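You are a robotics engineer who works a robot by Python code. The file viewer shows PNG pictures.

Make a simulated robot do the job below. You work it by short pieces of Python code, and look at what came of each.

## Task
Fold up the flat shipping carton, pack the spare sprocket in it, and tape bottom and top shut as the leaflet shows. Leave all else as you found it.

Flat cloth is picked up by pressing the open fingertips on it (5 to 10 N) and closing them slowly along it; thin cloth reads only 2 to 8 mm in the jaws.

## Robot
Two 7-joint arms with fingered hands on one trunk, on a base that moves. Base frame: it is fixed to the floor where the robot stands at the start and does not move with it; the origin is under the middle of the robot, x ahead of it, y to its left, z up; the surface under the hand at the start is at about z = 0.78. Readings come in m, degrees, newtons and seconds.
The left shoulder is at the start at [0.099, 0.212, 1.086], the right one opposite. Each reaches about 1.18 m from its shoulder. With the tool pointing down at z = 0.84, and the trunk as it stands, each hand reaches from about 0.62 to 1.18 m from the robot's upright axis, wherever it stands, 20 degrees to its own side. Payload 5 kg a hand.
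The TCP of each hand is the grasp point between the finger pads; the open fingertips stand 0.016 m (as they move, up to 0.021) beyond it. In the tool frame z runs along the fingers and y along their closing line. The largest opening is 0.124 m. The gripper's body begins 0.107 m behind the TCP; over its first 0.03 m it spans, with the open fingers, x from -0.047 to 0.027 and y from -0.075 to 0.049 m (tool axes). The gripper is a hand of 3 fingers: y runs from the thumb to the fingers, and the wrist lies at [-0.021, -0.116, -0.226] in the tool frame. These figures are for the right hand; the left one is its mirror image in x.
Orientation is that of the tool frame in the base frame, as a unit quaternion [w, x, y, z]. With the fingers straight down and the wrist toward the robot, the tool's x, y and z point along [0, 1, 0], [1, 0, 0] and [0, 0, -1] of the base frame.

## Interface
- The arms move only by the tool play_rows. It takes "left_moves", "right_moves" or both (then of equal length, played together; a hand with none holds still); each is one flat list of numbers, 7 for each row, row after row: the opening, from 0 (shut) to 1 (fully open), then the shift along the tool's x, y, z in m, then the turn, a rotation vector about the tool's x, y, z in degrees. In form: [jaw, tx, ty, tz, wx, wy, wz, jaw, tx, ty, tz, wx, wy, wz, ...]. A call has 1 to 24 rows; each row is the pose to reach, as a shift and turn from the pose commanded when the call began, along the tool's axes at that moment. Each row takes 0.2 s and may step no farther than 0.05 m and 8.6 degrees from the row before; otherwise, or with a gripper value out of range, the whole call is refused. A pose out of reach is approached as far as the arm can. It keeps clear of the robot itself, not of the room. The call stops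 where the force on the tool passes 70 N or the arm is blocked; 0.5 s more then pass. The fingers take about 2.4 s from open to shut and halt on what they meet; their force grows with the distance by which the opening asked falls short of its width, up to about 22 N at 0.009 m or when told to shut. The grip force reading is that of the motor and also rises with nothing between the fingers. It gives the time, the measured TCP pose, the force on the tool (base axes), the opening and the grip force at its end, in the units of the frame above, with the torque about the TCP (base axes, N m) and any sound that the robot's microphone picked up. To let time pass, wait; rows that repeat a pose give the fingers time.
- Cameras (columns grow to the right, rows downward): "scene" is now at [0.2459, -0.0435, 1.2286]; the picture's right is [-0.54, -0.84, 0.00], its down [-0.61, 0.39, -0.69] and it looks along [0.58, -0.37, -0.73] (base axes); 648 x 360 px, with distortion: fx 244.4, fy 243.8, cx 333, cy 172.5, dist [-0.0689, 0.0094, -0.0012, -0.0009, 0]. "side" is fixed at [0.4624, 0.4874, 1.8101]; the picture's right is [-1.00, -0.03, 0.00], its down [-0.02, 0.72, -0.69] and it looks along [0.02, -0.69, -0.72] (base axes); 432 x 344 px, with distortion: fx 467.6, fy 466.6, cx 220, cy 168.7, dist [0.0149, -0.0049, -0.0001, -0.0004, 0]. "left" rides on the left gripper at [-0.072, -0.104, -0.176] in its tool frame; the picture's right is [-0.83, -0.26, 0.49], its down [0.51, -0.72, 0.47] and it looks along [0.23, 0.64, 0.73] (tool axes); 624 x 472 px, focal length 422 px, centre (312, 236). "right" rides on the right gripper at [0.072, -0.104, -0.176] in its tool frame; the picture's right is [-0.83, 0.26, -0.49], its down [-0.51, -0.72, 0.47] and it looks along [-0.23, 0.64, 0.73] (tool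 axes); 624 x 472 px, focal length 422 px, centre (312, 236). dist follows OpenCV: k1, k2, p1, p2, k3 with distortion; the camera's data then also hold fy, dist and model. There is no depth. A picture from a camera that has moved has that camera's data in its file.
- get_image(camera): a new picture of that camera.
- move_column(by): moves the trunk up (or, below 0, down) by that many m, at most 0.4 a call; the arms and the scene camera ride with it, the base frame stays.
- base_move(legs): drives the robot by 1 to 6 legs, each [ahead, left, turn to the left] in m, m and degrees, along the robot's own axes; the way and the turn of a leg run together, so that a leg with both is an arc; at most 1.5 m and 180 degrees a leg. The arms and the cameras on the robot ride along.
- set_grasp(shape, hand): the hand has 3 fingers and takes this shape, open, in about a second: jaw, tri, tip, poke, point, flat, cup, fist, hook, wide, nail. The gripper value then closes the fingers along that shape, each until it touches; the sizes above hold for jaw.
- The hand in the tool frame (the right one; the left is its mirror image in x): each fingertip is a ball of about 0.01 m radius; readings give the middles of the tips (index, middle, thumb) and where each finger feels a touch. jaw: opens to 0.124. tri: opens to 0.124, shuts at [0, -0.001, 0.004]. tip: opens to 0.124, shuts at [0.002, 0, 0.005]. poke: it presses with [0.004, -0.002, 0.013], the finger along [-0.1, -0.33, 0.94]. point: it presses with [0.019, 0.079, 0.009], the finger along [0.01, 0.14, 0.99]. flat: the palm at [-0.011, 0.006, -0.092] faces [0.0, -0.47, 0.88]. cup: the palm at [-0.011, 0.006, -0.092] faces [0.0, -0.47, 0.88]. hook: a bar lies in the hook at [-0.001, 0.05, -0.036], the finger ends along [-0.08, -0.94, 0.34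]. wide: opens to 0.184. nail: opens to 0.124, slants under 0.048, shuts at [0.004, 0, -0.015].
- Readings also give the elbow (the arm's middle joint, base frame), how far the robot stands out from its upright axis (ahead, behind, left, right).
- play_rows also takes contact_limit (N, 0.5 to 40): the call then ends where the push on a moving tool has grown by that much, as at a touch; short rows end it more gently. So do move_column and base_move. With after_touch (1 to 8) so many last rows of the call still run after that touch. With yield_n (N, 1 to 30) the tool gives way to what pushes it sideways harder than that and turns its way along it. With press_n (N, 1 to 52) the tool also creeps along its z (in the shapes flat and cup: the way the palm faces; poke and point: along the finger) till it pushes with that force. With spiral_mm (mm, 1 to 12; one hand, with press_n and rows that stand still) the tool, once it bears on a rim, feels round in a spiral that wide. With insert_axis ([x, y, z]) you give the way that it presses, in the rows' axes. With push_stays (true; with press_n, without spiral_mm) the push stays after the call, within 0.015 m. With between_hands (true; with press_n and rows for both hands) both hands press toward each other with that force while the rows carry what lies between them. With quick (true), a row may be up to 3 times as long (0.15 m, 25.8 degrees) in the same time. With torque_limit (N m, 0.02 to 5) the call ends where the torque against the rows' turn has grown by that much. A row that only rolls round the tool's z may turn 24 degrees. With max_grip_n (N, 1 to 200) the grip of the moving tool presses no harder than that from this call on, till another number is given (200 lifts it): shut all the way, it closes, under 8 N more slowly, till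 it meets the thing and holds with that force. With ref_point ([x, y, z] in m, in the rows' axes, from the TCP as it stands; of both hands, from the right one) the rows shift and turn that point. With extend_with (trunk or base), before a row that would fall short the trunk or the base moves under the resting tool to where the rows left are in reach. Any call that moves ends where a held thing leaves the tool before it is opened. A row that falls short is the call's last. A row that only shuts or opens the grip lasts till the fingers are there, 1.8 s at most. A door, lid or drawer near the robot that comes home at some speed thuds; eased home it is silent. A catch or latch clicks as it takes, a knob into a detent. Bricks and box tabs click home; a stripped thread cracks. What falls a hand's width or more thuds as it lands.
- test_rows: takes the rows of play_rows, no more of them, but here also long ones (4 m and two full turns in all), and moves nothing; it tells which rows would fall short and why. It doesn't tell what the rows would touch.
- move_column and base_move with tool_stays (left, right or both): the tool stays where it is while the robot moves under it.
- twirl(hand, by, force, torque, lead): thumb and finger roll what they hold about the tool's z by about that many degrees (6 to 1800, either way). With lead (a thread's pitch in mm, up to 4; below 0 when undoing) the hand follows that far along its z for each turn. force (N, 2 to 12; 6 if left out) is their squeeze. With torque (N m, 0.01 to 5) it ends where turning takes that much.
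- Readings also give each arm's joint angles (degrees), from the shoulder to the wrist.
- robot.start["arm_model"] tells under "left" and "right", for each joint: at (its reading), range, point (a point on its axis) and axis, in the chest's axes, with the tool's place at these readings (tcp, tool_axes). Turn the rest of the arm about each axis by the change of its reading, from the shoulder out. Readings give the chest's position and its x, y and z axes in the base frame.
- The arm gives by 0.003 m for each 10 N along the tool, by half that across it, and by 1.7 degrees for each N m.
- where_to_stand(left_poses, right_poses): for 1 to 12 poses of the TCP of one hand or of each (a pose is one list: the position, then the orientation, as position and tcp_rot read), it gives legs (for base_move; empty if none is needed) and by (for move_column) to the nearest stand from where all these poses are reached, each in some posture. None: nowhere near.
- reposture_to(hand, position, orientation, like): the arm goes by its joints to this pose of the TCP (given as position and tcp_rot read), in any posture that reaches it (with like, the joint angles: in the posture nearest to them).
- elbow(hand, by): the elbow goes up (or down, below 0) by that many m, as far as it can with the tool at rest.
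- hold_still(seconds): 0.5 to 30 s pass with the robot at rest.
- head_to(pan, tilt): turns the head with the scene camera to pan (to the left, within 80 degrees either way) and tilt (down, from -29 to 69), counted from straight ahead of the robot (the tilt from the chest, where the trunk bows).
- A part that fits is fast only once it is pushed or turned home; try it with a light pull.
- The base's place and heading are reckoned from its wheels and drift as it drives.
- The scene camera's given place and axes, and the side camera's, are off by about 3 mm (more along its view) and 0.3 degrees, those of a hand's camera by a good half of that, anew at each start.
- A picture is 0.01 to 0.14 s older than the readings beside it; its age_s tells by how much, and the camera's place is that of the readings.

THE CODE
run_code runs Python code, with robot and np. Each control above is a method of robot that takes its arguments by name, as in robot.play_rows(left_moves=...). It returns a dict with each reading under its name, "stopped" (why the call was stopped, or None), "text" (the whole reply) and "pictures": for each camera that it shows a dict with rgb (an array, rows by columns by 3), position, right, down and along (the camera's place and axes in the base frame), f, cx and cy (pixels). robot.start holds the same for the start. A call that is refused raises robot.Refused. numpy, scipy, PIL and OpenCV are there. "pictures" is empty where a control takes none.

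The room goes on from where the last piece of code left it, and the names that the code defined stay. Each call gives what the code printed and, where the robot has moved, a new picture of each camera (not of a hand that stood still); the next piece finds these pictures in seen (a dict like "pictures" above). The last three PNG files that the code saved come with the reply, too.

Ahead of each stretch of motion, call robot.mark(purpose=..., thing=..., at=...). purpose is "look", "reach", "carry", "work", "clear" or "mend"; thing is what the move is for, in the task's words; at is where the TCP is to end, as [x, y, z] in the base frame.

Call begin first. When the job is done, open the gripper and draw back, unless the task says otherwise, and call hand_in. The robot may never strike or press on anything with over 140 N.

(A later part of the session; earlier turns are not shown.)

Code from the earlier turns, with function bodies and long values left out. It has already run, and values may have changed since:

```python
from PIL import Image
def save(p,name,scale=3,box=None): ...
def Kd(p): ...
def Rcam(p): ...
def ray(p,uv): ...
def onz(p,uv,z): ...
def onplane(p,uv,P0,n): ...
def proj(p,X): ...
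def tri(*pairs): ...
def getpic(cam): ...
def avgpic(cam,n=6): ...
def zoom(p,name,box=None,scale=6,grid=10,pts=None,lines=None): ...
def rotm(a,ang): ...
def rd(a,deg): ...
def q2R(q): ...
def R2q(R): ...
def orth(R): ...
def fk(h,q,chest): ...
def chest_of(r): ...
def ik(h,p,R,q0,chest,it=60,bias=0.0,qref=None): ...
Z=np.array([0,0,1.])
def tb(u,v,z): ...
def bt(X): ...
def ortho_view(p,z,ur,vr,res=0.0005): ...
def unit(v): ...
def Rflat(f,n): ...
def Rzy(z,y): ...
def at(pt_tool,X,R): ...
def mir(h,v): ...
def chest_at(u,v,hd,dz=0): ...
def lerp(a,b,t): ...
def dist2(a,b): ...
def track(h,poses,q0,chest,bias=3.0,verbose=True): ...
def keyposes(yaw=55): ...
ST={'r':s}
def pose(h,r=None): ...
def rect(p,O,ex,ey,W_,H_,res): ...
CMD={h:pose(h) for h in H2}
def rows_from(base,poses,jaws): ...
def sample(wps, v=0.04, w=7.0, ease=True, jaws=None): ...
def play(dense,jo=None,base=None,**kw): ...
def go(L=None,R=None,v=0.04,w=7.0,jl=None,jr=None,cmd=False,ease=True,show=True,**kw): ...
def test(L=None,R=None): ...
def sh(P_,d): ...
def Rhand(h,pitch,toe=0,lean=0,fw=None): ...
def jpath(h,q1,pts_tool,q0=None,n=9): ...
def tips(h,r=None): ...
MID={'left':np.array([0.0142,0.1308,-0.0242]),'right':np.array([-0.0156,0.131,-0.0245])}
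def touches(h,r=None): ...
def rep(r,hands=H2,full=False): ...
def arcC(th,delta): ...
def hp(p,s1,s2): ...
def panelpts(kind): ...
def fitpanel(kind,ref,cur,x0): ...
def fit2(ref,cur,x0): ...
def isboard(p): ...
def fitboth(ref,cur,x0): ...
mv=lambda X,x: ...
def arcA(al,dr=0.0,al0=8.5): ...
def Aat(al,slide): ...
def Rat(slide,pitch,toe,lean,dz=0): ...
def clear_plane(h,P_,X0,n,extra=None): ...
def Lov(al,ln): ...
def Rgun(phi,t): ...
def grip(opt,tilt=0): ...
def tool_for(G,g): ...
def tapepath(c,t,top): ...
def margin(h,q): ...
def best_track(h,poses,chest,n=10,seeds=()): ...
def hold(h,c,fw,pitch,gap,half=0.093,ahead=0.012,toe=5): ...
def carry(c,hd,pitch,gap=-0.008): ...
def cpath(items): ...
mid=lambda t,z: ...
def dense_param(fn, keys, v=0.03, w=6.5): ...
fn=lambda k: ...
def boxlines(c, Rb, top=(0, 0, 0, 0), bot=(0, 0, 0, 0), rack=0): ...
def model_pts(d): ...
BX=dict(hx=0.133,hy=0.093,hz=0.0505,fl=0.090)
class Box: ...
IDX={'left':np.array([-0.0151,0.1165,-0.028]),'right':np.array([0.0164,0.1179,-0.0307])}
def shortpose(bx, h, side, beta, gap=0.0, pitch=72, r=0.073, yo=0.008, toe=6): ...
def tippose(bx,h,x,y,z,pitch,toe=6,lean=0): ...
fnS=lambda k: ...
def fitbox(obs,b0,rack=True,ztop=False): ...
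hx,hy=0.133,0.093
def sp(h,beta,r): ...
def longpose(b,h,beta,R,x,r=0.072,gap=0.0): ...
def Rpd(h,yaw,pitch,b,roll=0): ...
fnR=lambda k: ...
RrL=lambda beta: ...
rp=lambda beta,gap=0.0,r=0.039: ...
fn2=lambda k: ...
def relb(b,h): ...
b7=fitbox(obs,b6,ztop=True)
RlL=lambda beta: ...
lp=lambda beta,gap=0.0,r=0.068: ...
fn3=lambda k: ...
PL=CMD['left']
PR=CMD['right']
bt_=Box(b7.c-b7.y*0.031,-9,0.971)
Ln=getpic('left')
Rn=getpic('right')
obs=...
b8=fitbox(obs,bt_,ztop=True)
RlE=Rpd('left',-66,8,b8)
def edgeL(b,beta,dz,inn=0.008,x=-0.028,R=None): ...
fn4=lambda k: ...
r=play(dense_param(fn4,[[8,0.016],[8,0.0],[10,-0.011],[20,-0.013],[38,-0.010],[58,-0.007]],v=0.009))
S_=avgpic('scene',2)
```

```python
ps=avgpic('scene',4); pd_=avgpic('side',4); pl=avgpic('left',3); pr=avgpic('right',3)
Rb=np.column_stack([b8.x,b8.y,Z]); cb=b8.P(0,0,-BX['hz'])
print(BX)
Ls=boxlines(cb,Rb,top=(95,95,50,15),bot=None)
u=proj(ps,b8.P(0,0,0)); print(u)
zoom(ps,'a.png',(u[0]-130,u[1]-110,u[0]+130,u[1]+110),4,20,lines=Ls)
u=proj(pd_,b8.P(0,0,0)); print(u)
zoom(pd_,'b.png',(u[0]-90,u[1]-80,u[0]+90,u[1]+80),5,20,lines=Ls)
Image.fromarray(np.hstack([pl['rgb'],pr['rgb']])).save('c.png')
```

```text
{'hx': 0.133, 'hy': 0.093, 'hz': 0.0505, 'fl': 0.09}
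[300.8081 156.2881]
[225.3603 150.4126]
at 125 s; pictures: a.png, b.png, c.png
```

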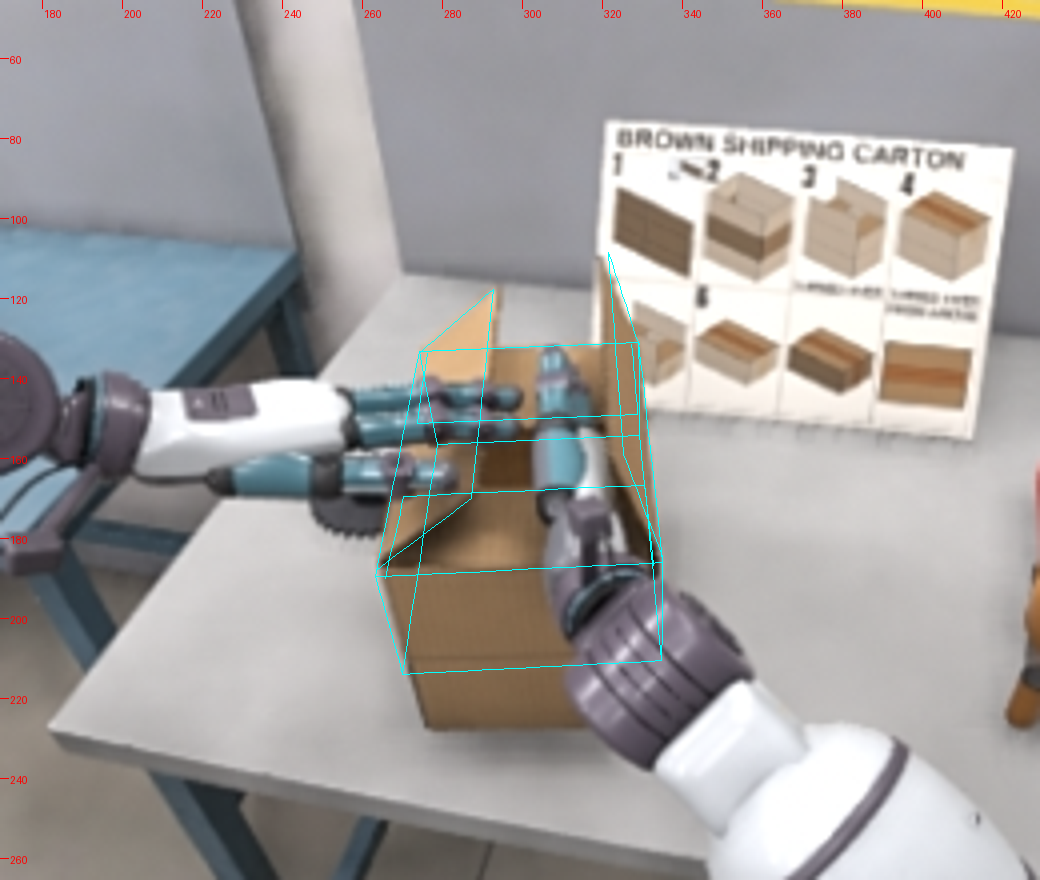

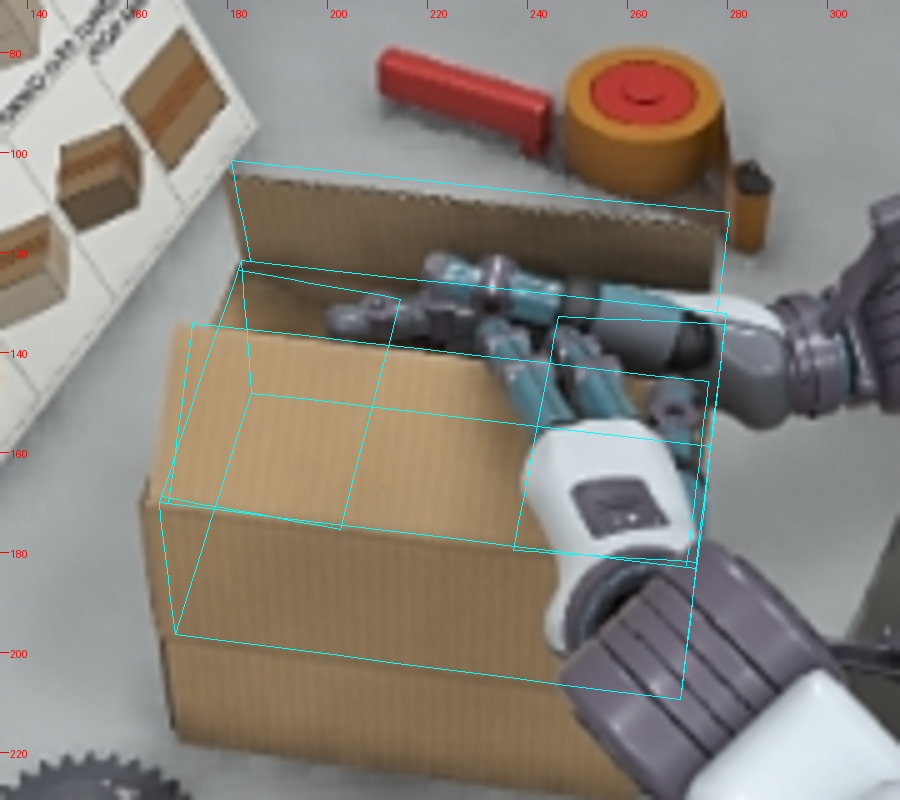

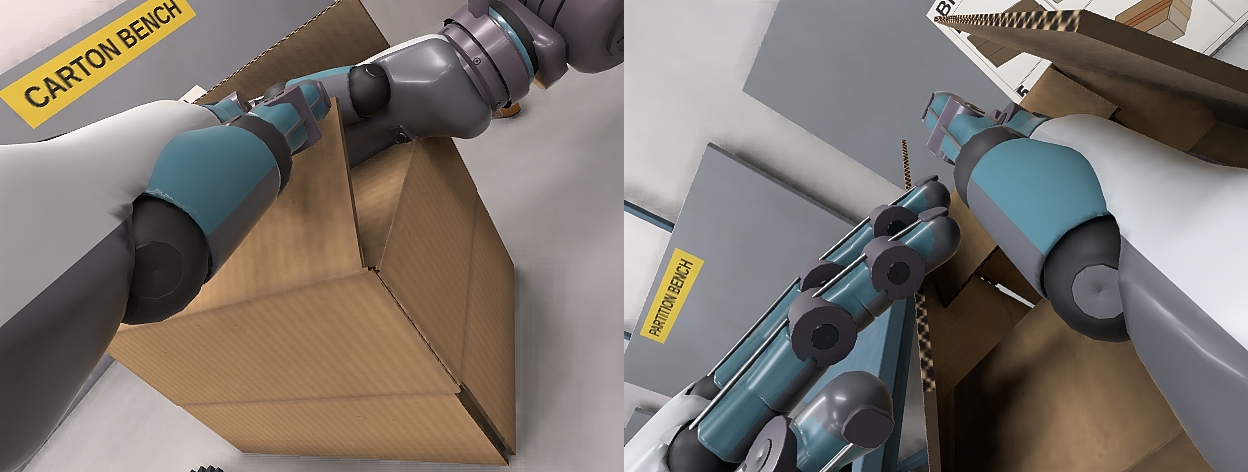

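```python
def rflap(b,beta,gap=0.0,x=0.04,r=None):
    r=(0.074-0.006*np.clip((beta-15)/75,0,1)) if r is None else r
    return longpose(b,'right',beta,Rhand('right',55,18+beta*0.15,0,b.x),x,r,gap)
W=[tippose(b8,'right',0.068,-0.028,0.05,12,0),tippose(b8,'right',0.06,-0.036,0.118,28,4),tippose(b8,'right',0.048,-0.085,0.122,45,14),rflap(b8,15,0.012)]
print([np.round(b8.inv(w[0]+w[1]@MID['right']),3) for w in W])
test(R=W+[rflap(b8,50),rflap(b8,90)])
ch=chest_of(ST['r'])
d_,_=sample({'right':[pose('right')]+W+[rflap(b8,50),rflap(b8,90)]})
o=track('right',d_['right'],np.array(ST['r']['right_joint angles']),ch)
```

```text
[array([ 0.068, -0.028,  0.05 ]), array([ 0.06 , -0.036,  0.118]), array([ 0.048, -0.085,  0.122]), array([ 0.04 , -0.096,  0.078])]
every row is in reach
right fingertips at the last pose, as now bent (base frame): [[0.529, -0.417, 1.009], [0.511, -0.406, 0.983], [0.525, -0.449, 1.068]]
r [ 48.  14. -40. 111.  -5. -41. 122.] err 0.000 elbow [-0.25 -0.85  0.84] wrist [-0.03 -0.51  1.02]
r [ 50.  12. -38. 114.   2. -48. 118.] err 0.000 elbow [-0.23 -0.83  0.85] wrist [-0.02 -0.51  1.07]
r [ 55.  11. -36. 116.  10. -58. 116.] err 0.000 elbow [-0.2  -0.82  0.87] wrist [-0.01 -0.52  1.13]
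r [ 60.  10. -33. 117.  19. -69. 116.] err 0.000 elbow [-0.17 -0.81  0.89] wrist [-0.   -0.53  1.19]
r [ 64.  10. -30. 116.  27. -77. 117.] err 0.000 elbow [-0.14 -0.8   0.91] wrist [ 0.02 -0.54  1.24]
r [ 67.  12. -27. 115.  37. -81. 117.] err 0.000 elbow [-0.12 -0.82  0.93] wrist [ 0.04 -0.57  1.27]
r [ 70.  15. -25. 113.  47. -84. 118.] err 0.000 elbow [-0.1  -0.84  0.95] wrist [ 0.07 -0.6   1.29]
r [ 71.  18. -24. 109.  56. -84. 119.] err 0.000 elbow [-0.1  -0.86  0.97] wrist [ 0.1  -0.63  1.29]
r [ 71.  20. -24. 106.  64. -83. 119.] err 0.000 elbow [-0.1  -0.88  0.97] wrist [ 0.13 -0.65  1.27]
r [ 71.  20. -26. 104.  68. -80. 117.] err 0.000 elbow [-0.1  -0.88  0.97] wrist [ 0.14 -0.63  1.25]
r [ 68.  19. -27. 101.  71. -74. 113.] err 0.000 elbow [-0.11 -0.87  0.95] wrist [ 0.14 -0.62  1.21]
r [ 66.  19. -28. 100.  74. -71. 109.] err 0.000 elbow [-0.12 -0.88  0.94] wrist [ 0.15 -0.62  1.17]
at 125 s; pictures: scene, side
```

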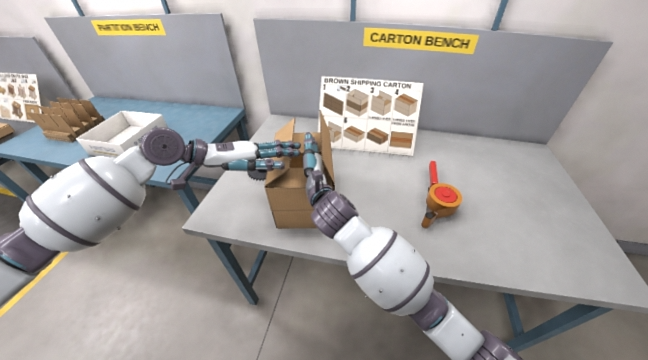

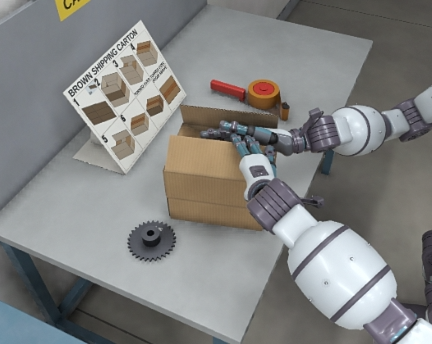

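```python
robot.mark(purpose='reach',thing='right long bottom flap of the carton',at=W[-1][0].tolist())
r=go(R=W,cmd=True,v=0.035)
rep(r); print(relb(b8,'right')); print(relb(b8,'left'))
ps=avgpic('scene',3); pd_=avgpic('side',3)
Ls=boxlines(cb,Rb,top=(88,88,50,15),bot=None)
u=proj(ps,b8.P(0,0,0)); zoom(ps,'a.png',(u[0]-110,u[1]-90,u[0]+110,u[1]+90),4,20,lines=Ls)
u=proj(pd_,b8.P(0,0,0)); zoom(pd_,'b.png',(u[0]-90,u[1]-80,u[0]+90,u[1]+80),5,20,lines=Ls)
```

```text
r t=127.5 p [0.4481, -0.4289, 1.1608] F [0.2, 0.5, 0.2] M [0.01, -0.02, 0.03] w 0.119 g 0.0 q [ 72  22 -25 104  68 -82 119]
l t=127.5 p [0.4008, -0.2619, 0.9577] F [-0.7, 0.7, 5.3] M [-0.38, -0.12, -0.02] w 0.0 g 0.2 q [ 61  57 -37 109  96 -50 -34]
   touch [array([ 0.4082, -0.3444,  1.0272]), array([ 0.4416, -0.3494,  1.0271]), None]
r t=127.5 p [0.4481, -0.4289, 1.1608] F [0.2, 0.5, 0.2] M [0.01, -0.02, 0.03] w 0.119 g 0.0 q [ 72  22 -25 104  68 -82 119]
('tips', [[0.0595, -0.0995, 0.1053], [0.0414, -0.095, 0.0778]], 'touch', [])
('tips', [[-0.0619, 0.0057, 0.059], [-0.0285, 0.0068, 0.0553]], 'touch', [[-0.0696, 0.0241, 0.0562], [-0.0358, 0.0237, 0.0561], None])
at 127 s; pictures: scene, right, left, side, a.png, b.png
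```

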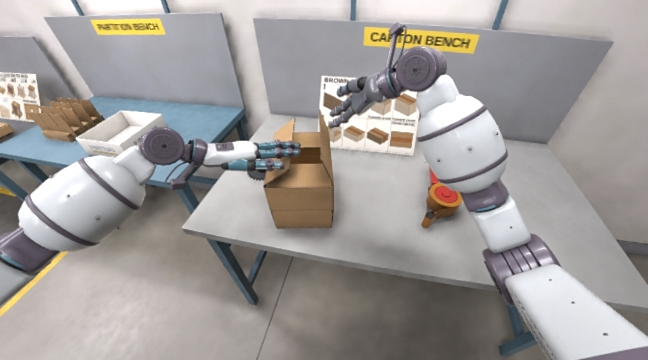

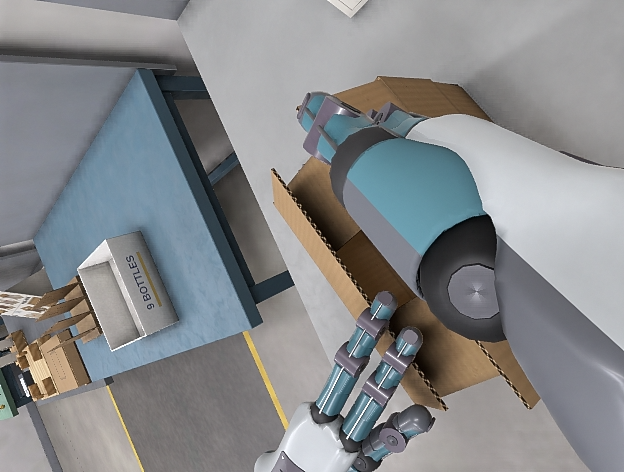

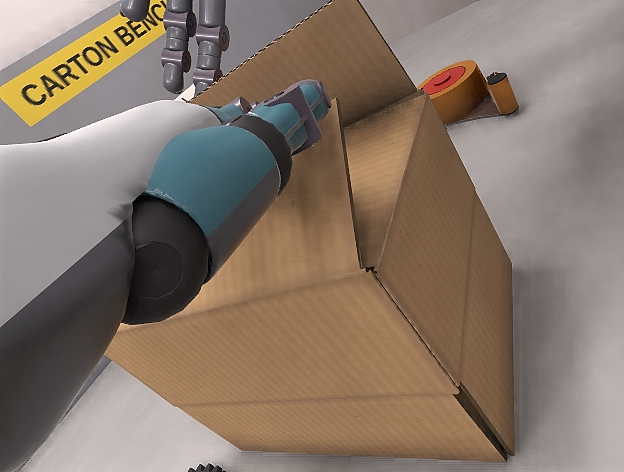

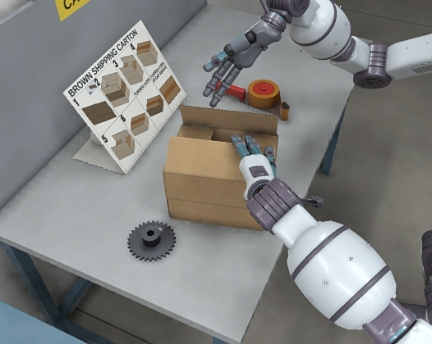

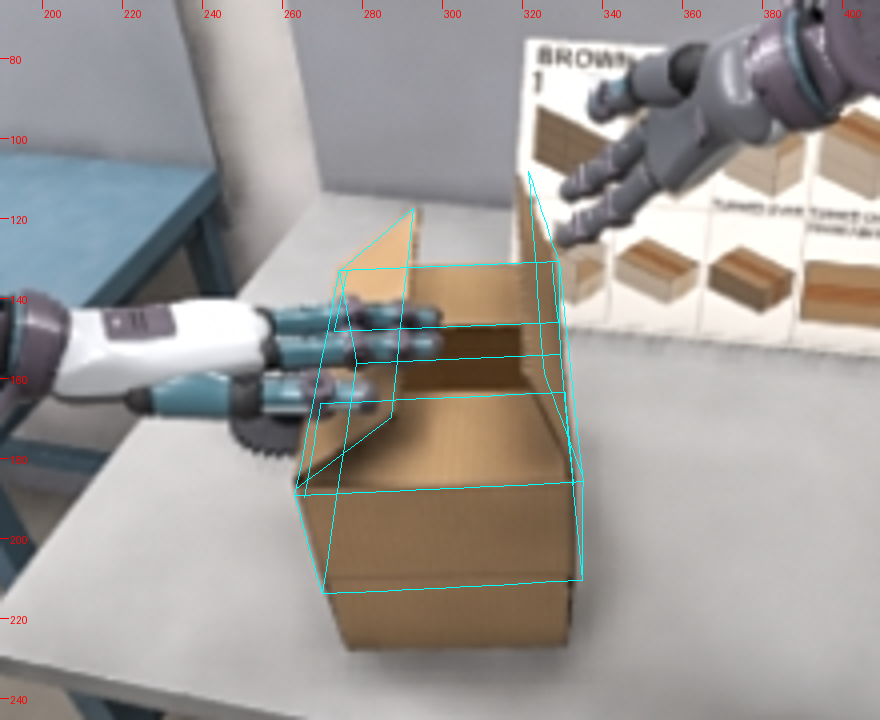

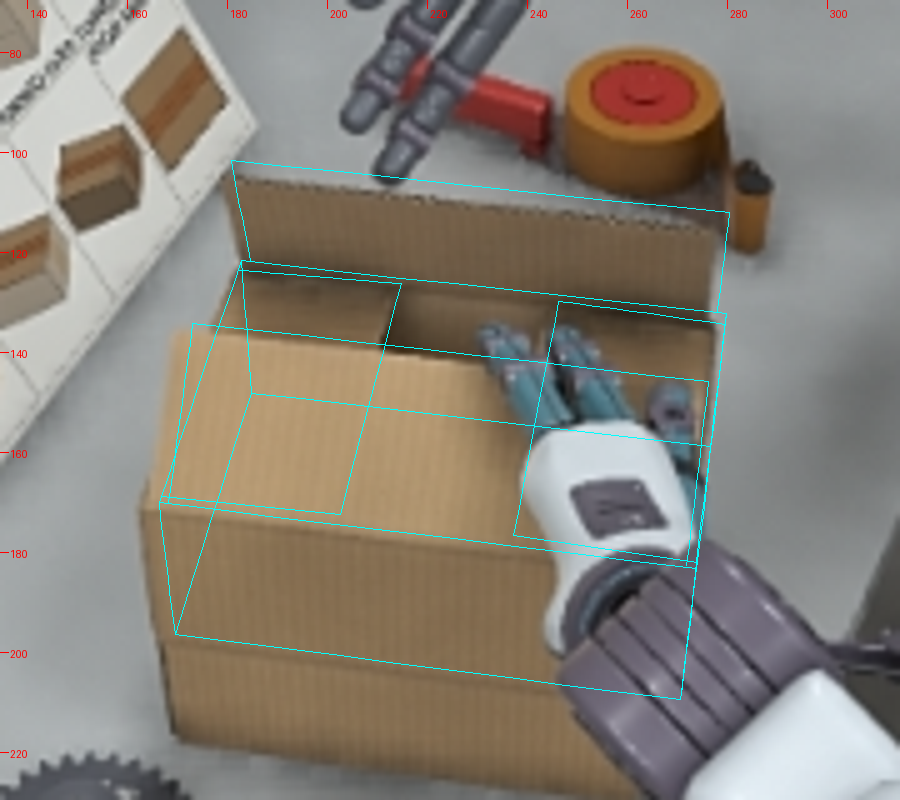

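```python
robot.mark(purpose='work',thing='right long bottom flap of the carton',at=rflap(b8,88,-0.007)[0].tolist())
r=go(R=[rflap(b8,20,0.0),rflap(b8,35,-0.002),rflap(b8,50,-0.004),rflap(b8,65,-0.006)],cmd=True,v=0.014)
rep(r); print(relb(b8,'right'))
if np.linalg.norm(r['right_wrist_force'])<9 and not r['stopped']:
    r=go(R=[rflap(b8,77,-0.006),rflap(b8,88,-0.006)],cmd=True,v=0.012)
    rep(r); print(relb(b8,'right')); print(relb(b8,'left'))
ps=avgpic('scene',3); pd_=avgpic('side',3)
Ls=boxlines(cb,Rb,top=(88,88,50,88),bot=None)
u=proj(ps,b8.P(0,0,0)); zoom(ps,'a.png',(u[0]-110,u[1]-90,u[0]+110,u[1]+90),4,20,lines=Ls)
u=proj(pd_,b8.P(0,0,0)); zoom(pd_,'b.png',(u[0]-90,u[1]-80,u[0]+90,u[1]+80),5,20,lines=Ls)
```

```text
r t=129.2 p [0.4532, -0.3794, 1.1242] F [-0.3, -1.0, 6.2] M [-0.4, -0.32, -0.1] w 0.119 g 0.1 q [ 68  18 -26 102  68 -76 114]
   touch [None, array([ 0.5163, -0.4101,  0.9996]), None]
l t=129.2 p [0.4011, -0.2618, 0.9557] F [1.2, 0.8, 3.3] M [-0.24, -0.11, 0.04] w 0.0 g 0.1 q [ 61  57 -37 109  96 -50 -34]
   touch [None, array([ 0.4396, -0.3399,  1.0275]), None]
r t=129.2 p [0.4532, -0.3794, 1.1242] F [-0.3, -1.0, 6.2] M [-0.4, -0.32, -0.1] w 0.119 g 0.1 q [ 68  18 -26 102  68 -76 114]
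   touch [None, array([ 0.5163, -0.4101,  0.9996]), None]
('tips', [[0.0617, -0.0368, 0.0663], [0.0444, -0.0291, 0.0412]], 'touch', [None, [0.0465, -0.0263, 0.0286], None])
r t=130.6 p [0.4513, -0.3798, 1.1012] F [-0.5, -2.9, 7.9] M [-0.53, -0.58, -0.17] w 0.119 g 0.0 q [ 65  17 -25 100  71 -73 109]
   touch [None, array([ 0.5161, -0.4039,  0.9723]), None]
l t=130.6 p [0.4008, -0.2619, 0.9559] F [0.3, 0.0, 3.7] M [-0.28, -0.11, 0.06] w 0.1189 g 0.0 q [ 61  57 -37 109  95 -50 -34]
   touch [array([ 0.4064, -0.3347,  1.0298]), array([ 0.4393, -0.3387,  1.0292]), None]
r t=130.6 p [0.4513, -0.3798, 1.1012] F [-0.5, -2.9, 7.9] M [-0.53, -0.58, -0.17] w 0.119 g 0.0 q [ 65  17 -25 100  71 -73 109]
   touch [None, array([ 0.5161, -0.4039,  0.9723]), None]
('tips', [[0.0618, -0.0295, 0.0427], [0.0432, -0.0213, 0.0139]], 'touch', [None, [0.0454, -0.0202, 0.0013], None])
('tips', [[-0.0627, 0.0072, 0.0553], [-0.0289, 0.0066, 0.0542]], 'touch', [[-0.0727, 0.0335, 0.0588], [-0.0395, 0.034, 0.0582], None])
at 131 s; pictures: scene, right, left, side, a.png, b.png
```

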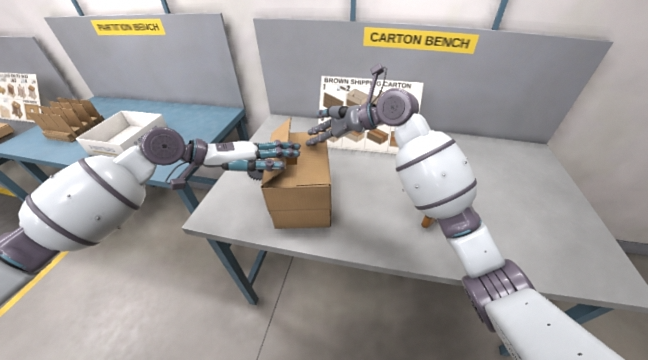

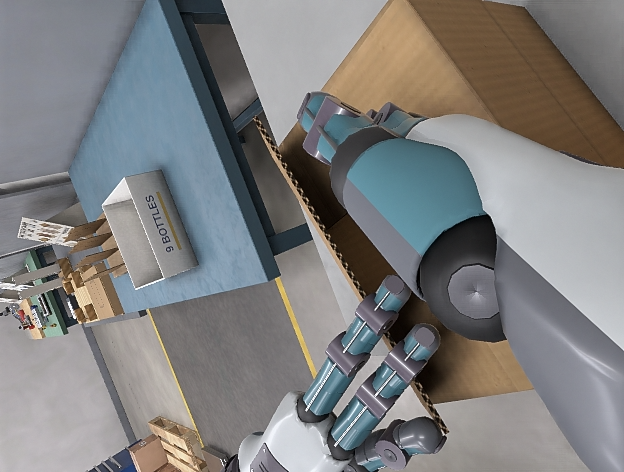

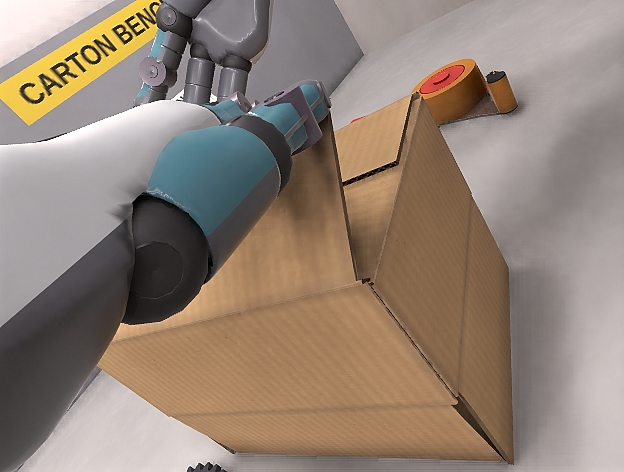

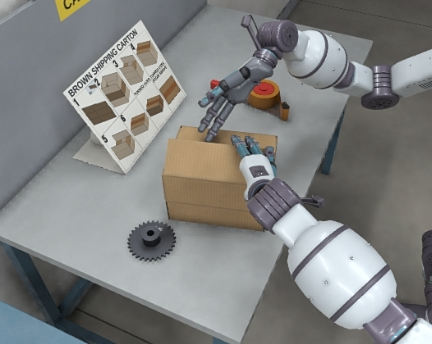

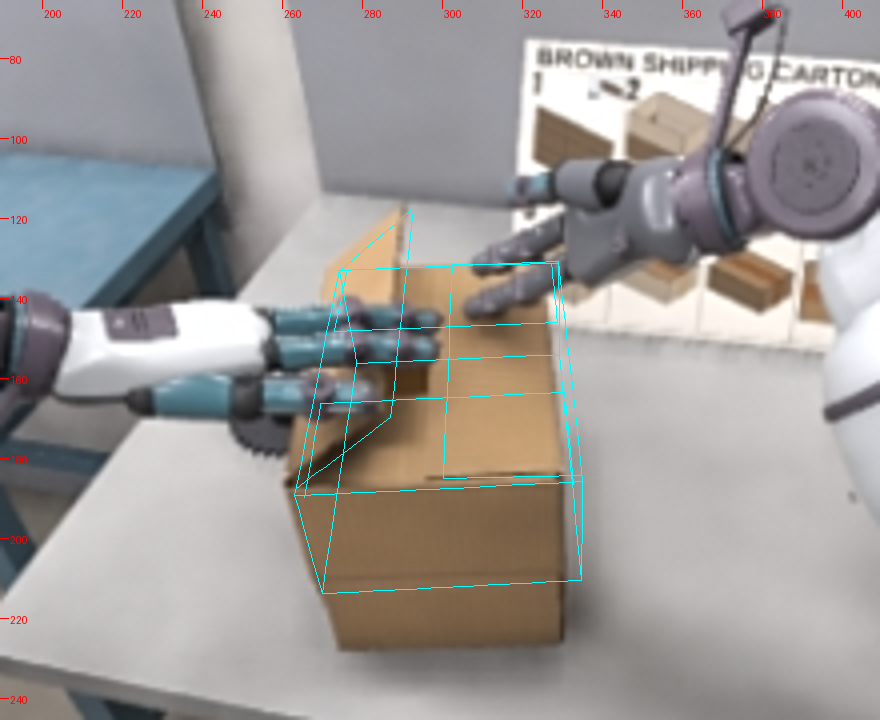

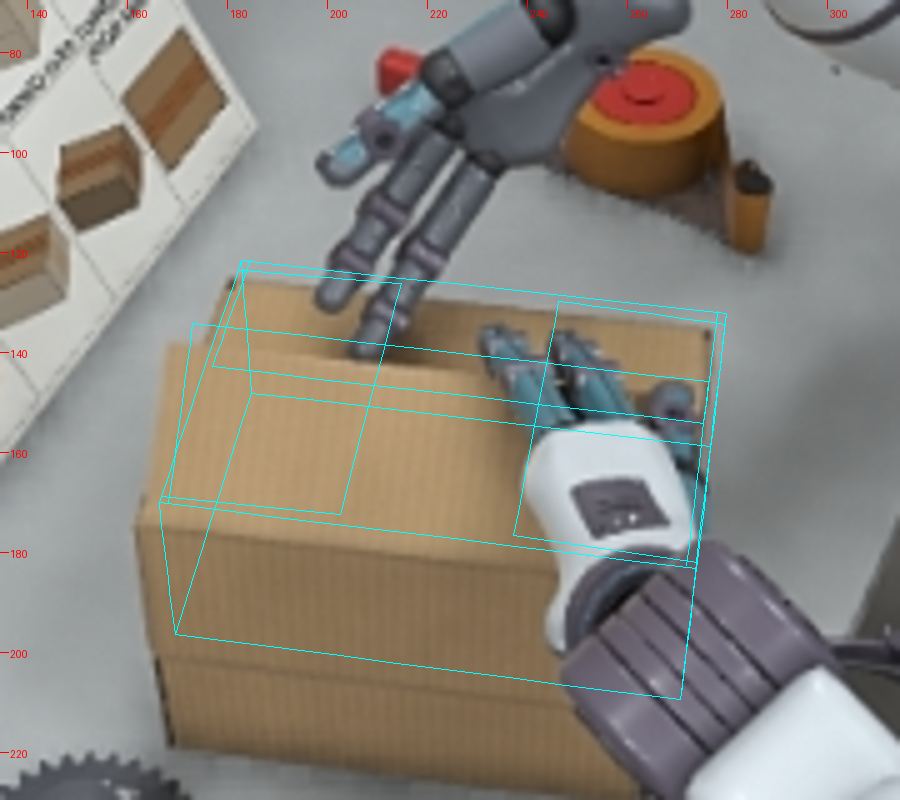

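```python
pl=avgpic('left',3); pr=avgpic('right',3)
b9=Box(b8.P(0.002,0.009,0)[:2],b8.hd,b8.top)
def show(b,top,bot=(0,0,0,0),rack=2,cams=('scene','side','left'),names=('a.png','b.png','c.png'),pics=None):
    Rb=np.column_stack([b.x,b.y,Z]); cb=b.P(0,0,-BX['hz']); Ls=boxlines(cb,Rb,top=top,bot=bot,rack=rack); out={}
    for c,n in zip(cams,names):
        p=avgpic(c,3) if pics is None else pics[c]; out[c]=p
        u=proj(p,b.P(0,0,-0.03))
        if c=='scene': zoom(p,n,(u[0]-75,u[1]-75,u[0]+75,u[1]+75),6,10,lines=Ls)
        elif c=='side': zoom(p,n,(u[0]-85,u[1]-70,u[0]+85,u[1]+85),5.5,10,lines=Ls)
        else: zoom(p,n,None,1.7,40,lines=Ls)
    return out
P9=show(b9,(88,88,50,88))
```

```text
at 131 s; pictures: a.png, b.png, c.png
```

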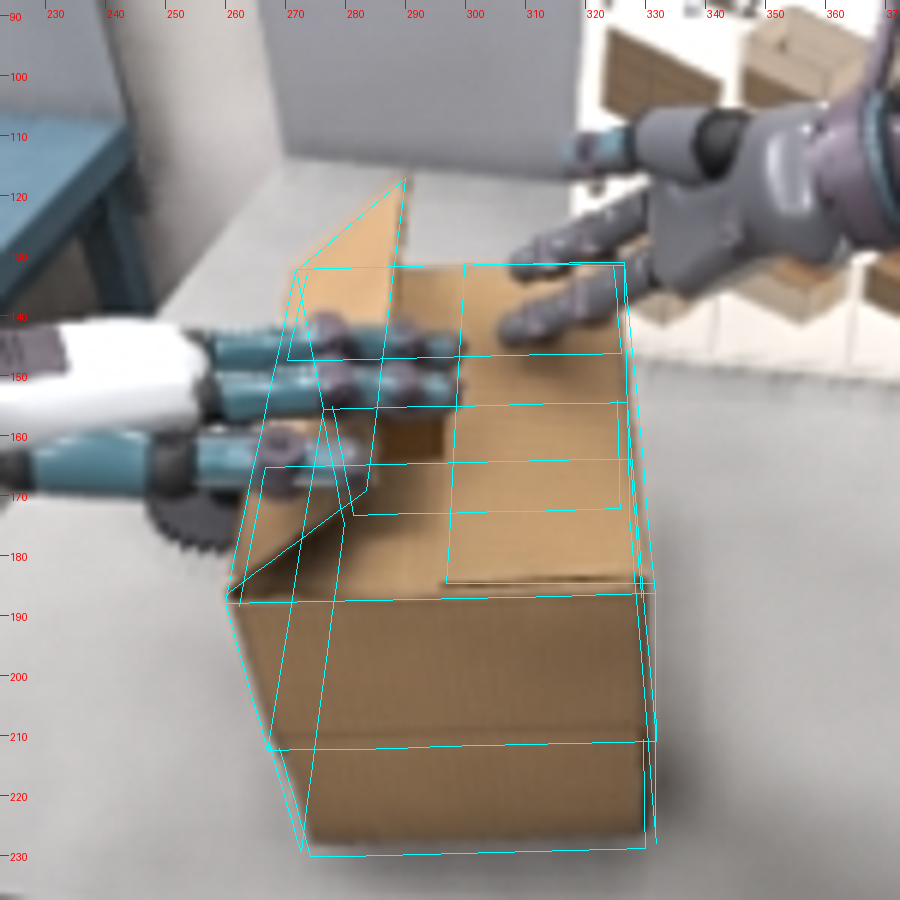

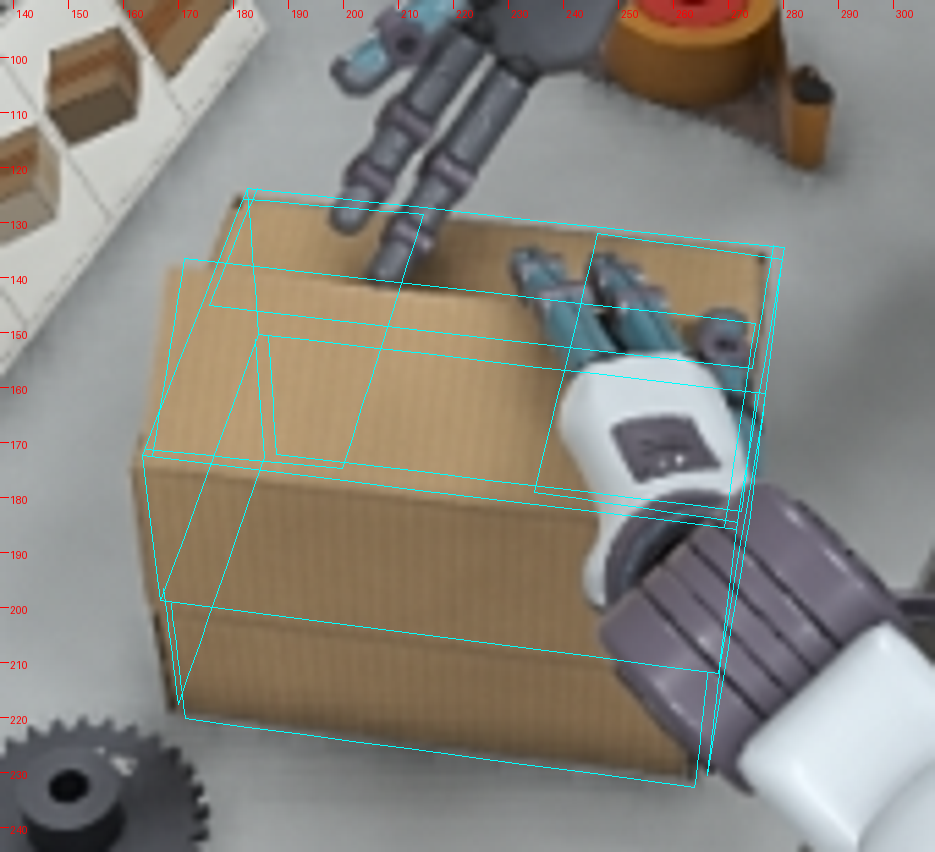

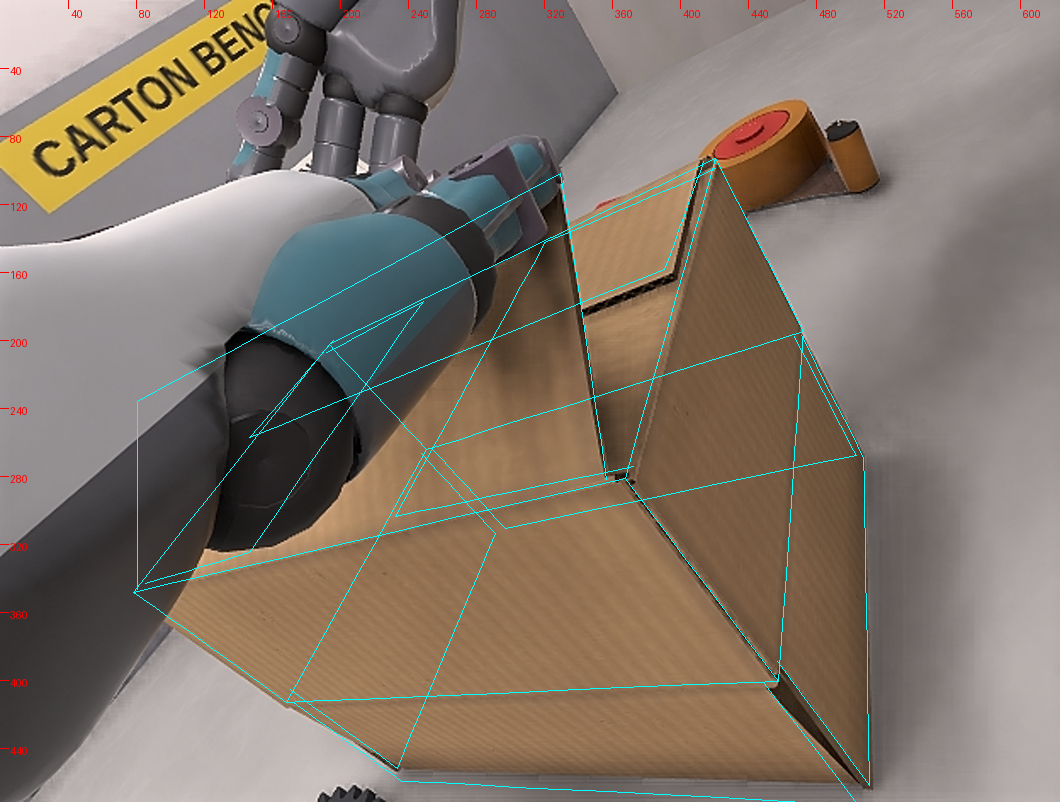

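```python
b9=Box(b8.P(0.003,0.010,0)[:2],b8.hd,b8.top)
print(np.round([b9.inv(t) for t in tips('left')],4), np.round(b9.inv(CMD['left'][0]+CMD['left'][1]@MID['left']),4))
def lpress(b,x,y,z,yaw=-74,pitch=2,roll=0): return at(MID['left'],b.P(x,y,z),Rpd('left',yaw,pitch,b,roll))
Wl=[lpress(b9,-0.031,-0.013,0.038,-68,6),lpress(b9,-0.030,-0.021,0.025,-70,4),lpress(b9,-0.029,-0.026,0.014,-72,3),lpress(b9,-0.029,-0.027,0.007,-73,2)]
THL=np.array([-0.0506,0.0692,-0.0578])
for w in Wl: print(np.round([b9.inv(w[0]+w[1]@t) for t in (IDX['left'],MID['left'],THL)],3).tolist())
test(L=Wl)
robot.mark(purpose='work',thing='left long bottom flap of the carton',at=Wl[-1][0].tolist())
r=go(L=Wl[:3],cmd=True,v=0.010,w=3)
rep(r); print(relb(b9,'left'),np.round(b9.inv(tips('left')[2]),4))
P9=show(b9,(90,90,88,88))
```

```text
[[-0.0657 -0.0028  0.0553]
 [-0.0319 -0.0034  0.0542]
 [-0.1196  0.0343  0.0637]] [-0.031  -0.0032  0.052 ]
[[-0.064, -0.01, 0.036], [-0.031, -0.013, 0.038], [-0.117, 0.027, 0.046]]
[[-0.063, -0.017, 0.023], [-0.03, -0.021, 0.025], [-0.115, 0.023, 0.031]]
[[-0.061, -0.021, 0.011], [-0.029, -0.026, 0.014], [-0.112, 0.021, 0.018]]
[[-0.061, -0.022, 0.004], [-0.029, -0.027, 0.007], [-0.111, 0.021, 0.01]]
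every row is in reach
left fingertips at the last pose, as now bent (base frame): [[0.415, -0.382, 0.976], [0.448, -0.391, 0.976], [0.371, -0.332, 0.98]]
l t=132.6 p [0.4115, -0.2865, 0.91] F [-0.3, -0.8, 4.1] M [-0.21, 0.04, -0.09] w 0.0 g 0.1 q [ 58  51 -36 102 103 -51 -50]
   touch [None, None, array([ 0.3647, -0.3353,  0.9846])]
l t=132.6 p [0.4115, -0.2865, 0.91] F [-0.3, -0.8, 4.1] M [-0.21, 0.04, -0.09] w 0.0 g 0.1 q [ 58  51 -36 102 103 -51 -50]
   touch [None, None, array([ 0.3647, -0.3353,  0.9846])]
r t=132.6 p [0.4519, -0.3777, 1.0996] F [0.4, -1.2, 8.7] M [-0.33, -0.58, -0.04] w 0.119 g 0.1 q [ 65  17 -25 100  71 -73 108]
   touch [None, array([ 0.5164, -0.4012,  0.9717]), None]
('tips', [[-0.0637, -0.0226, 0.0186], [-0.0302, -0.0259, 0.0176]], 'touch', [None, None, [-0.1169, 0.0172, 0.0136]]) [-0.1153  0.0211  0.0227]
at 133 s; pictures: scene, left, side, a.png, b.png, c.png
```

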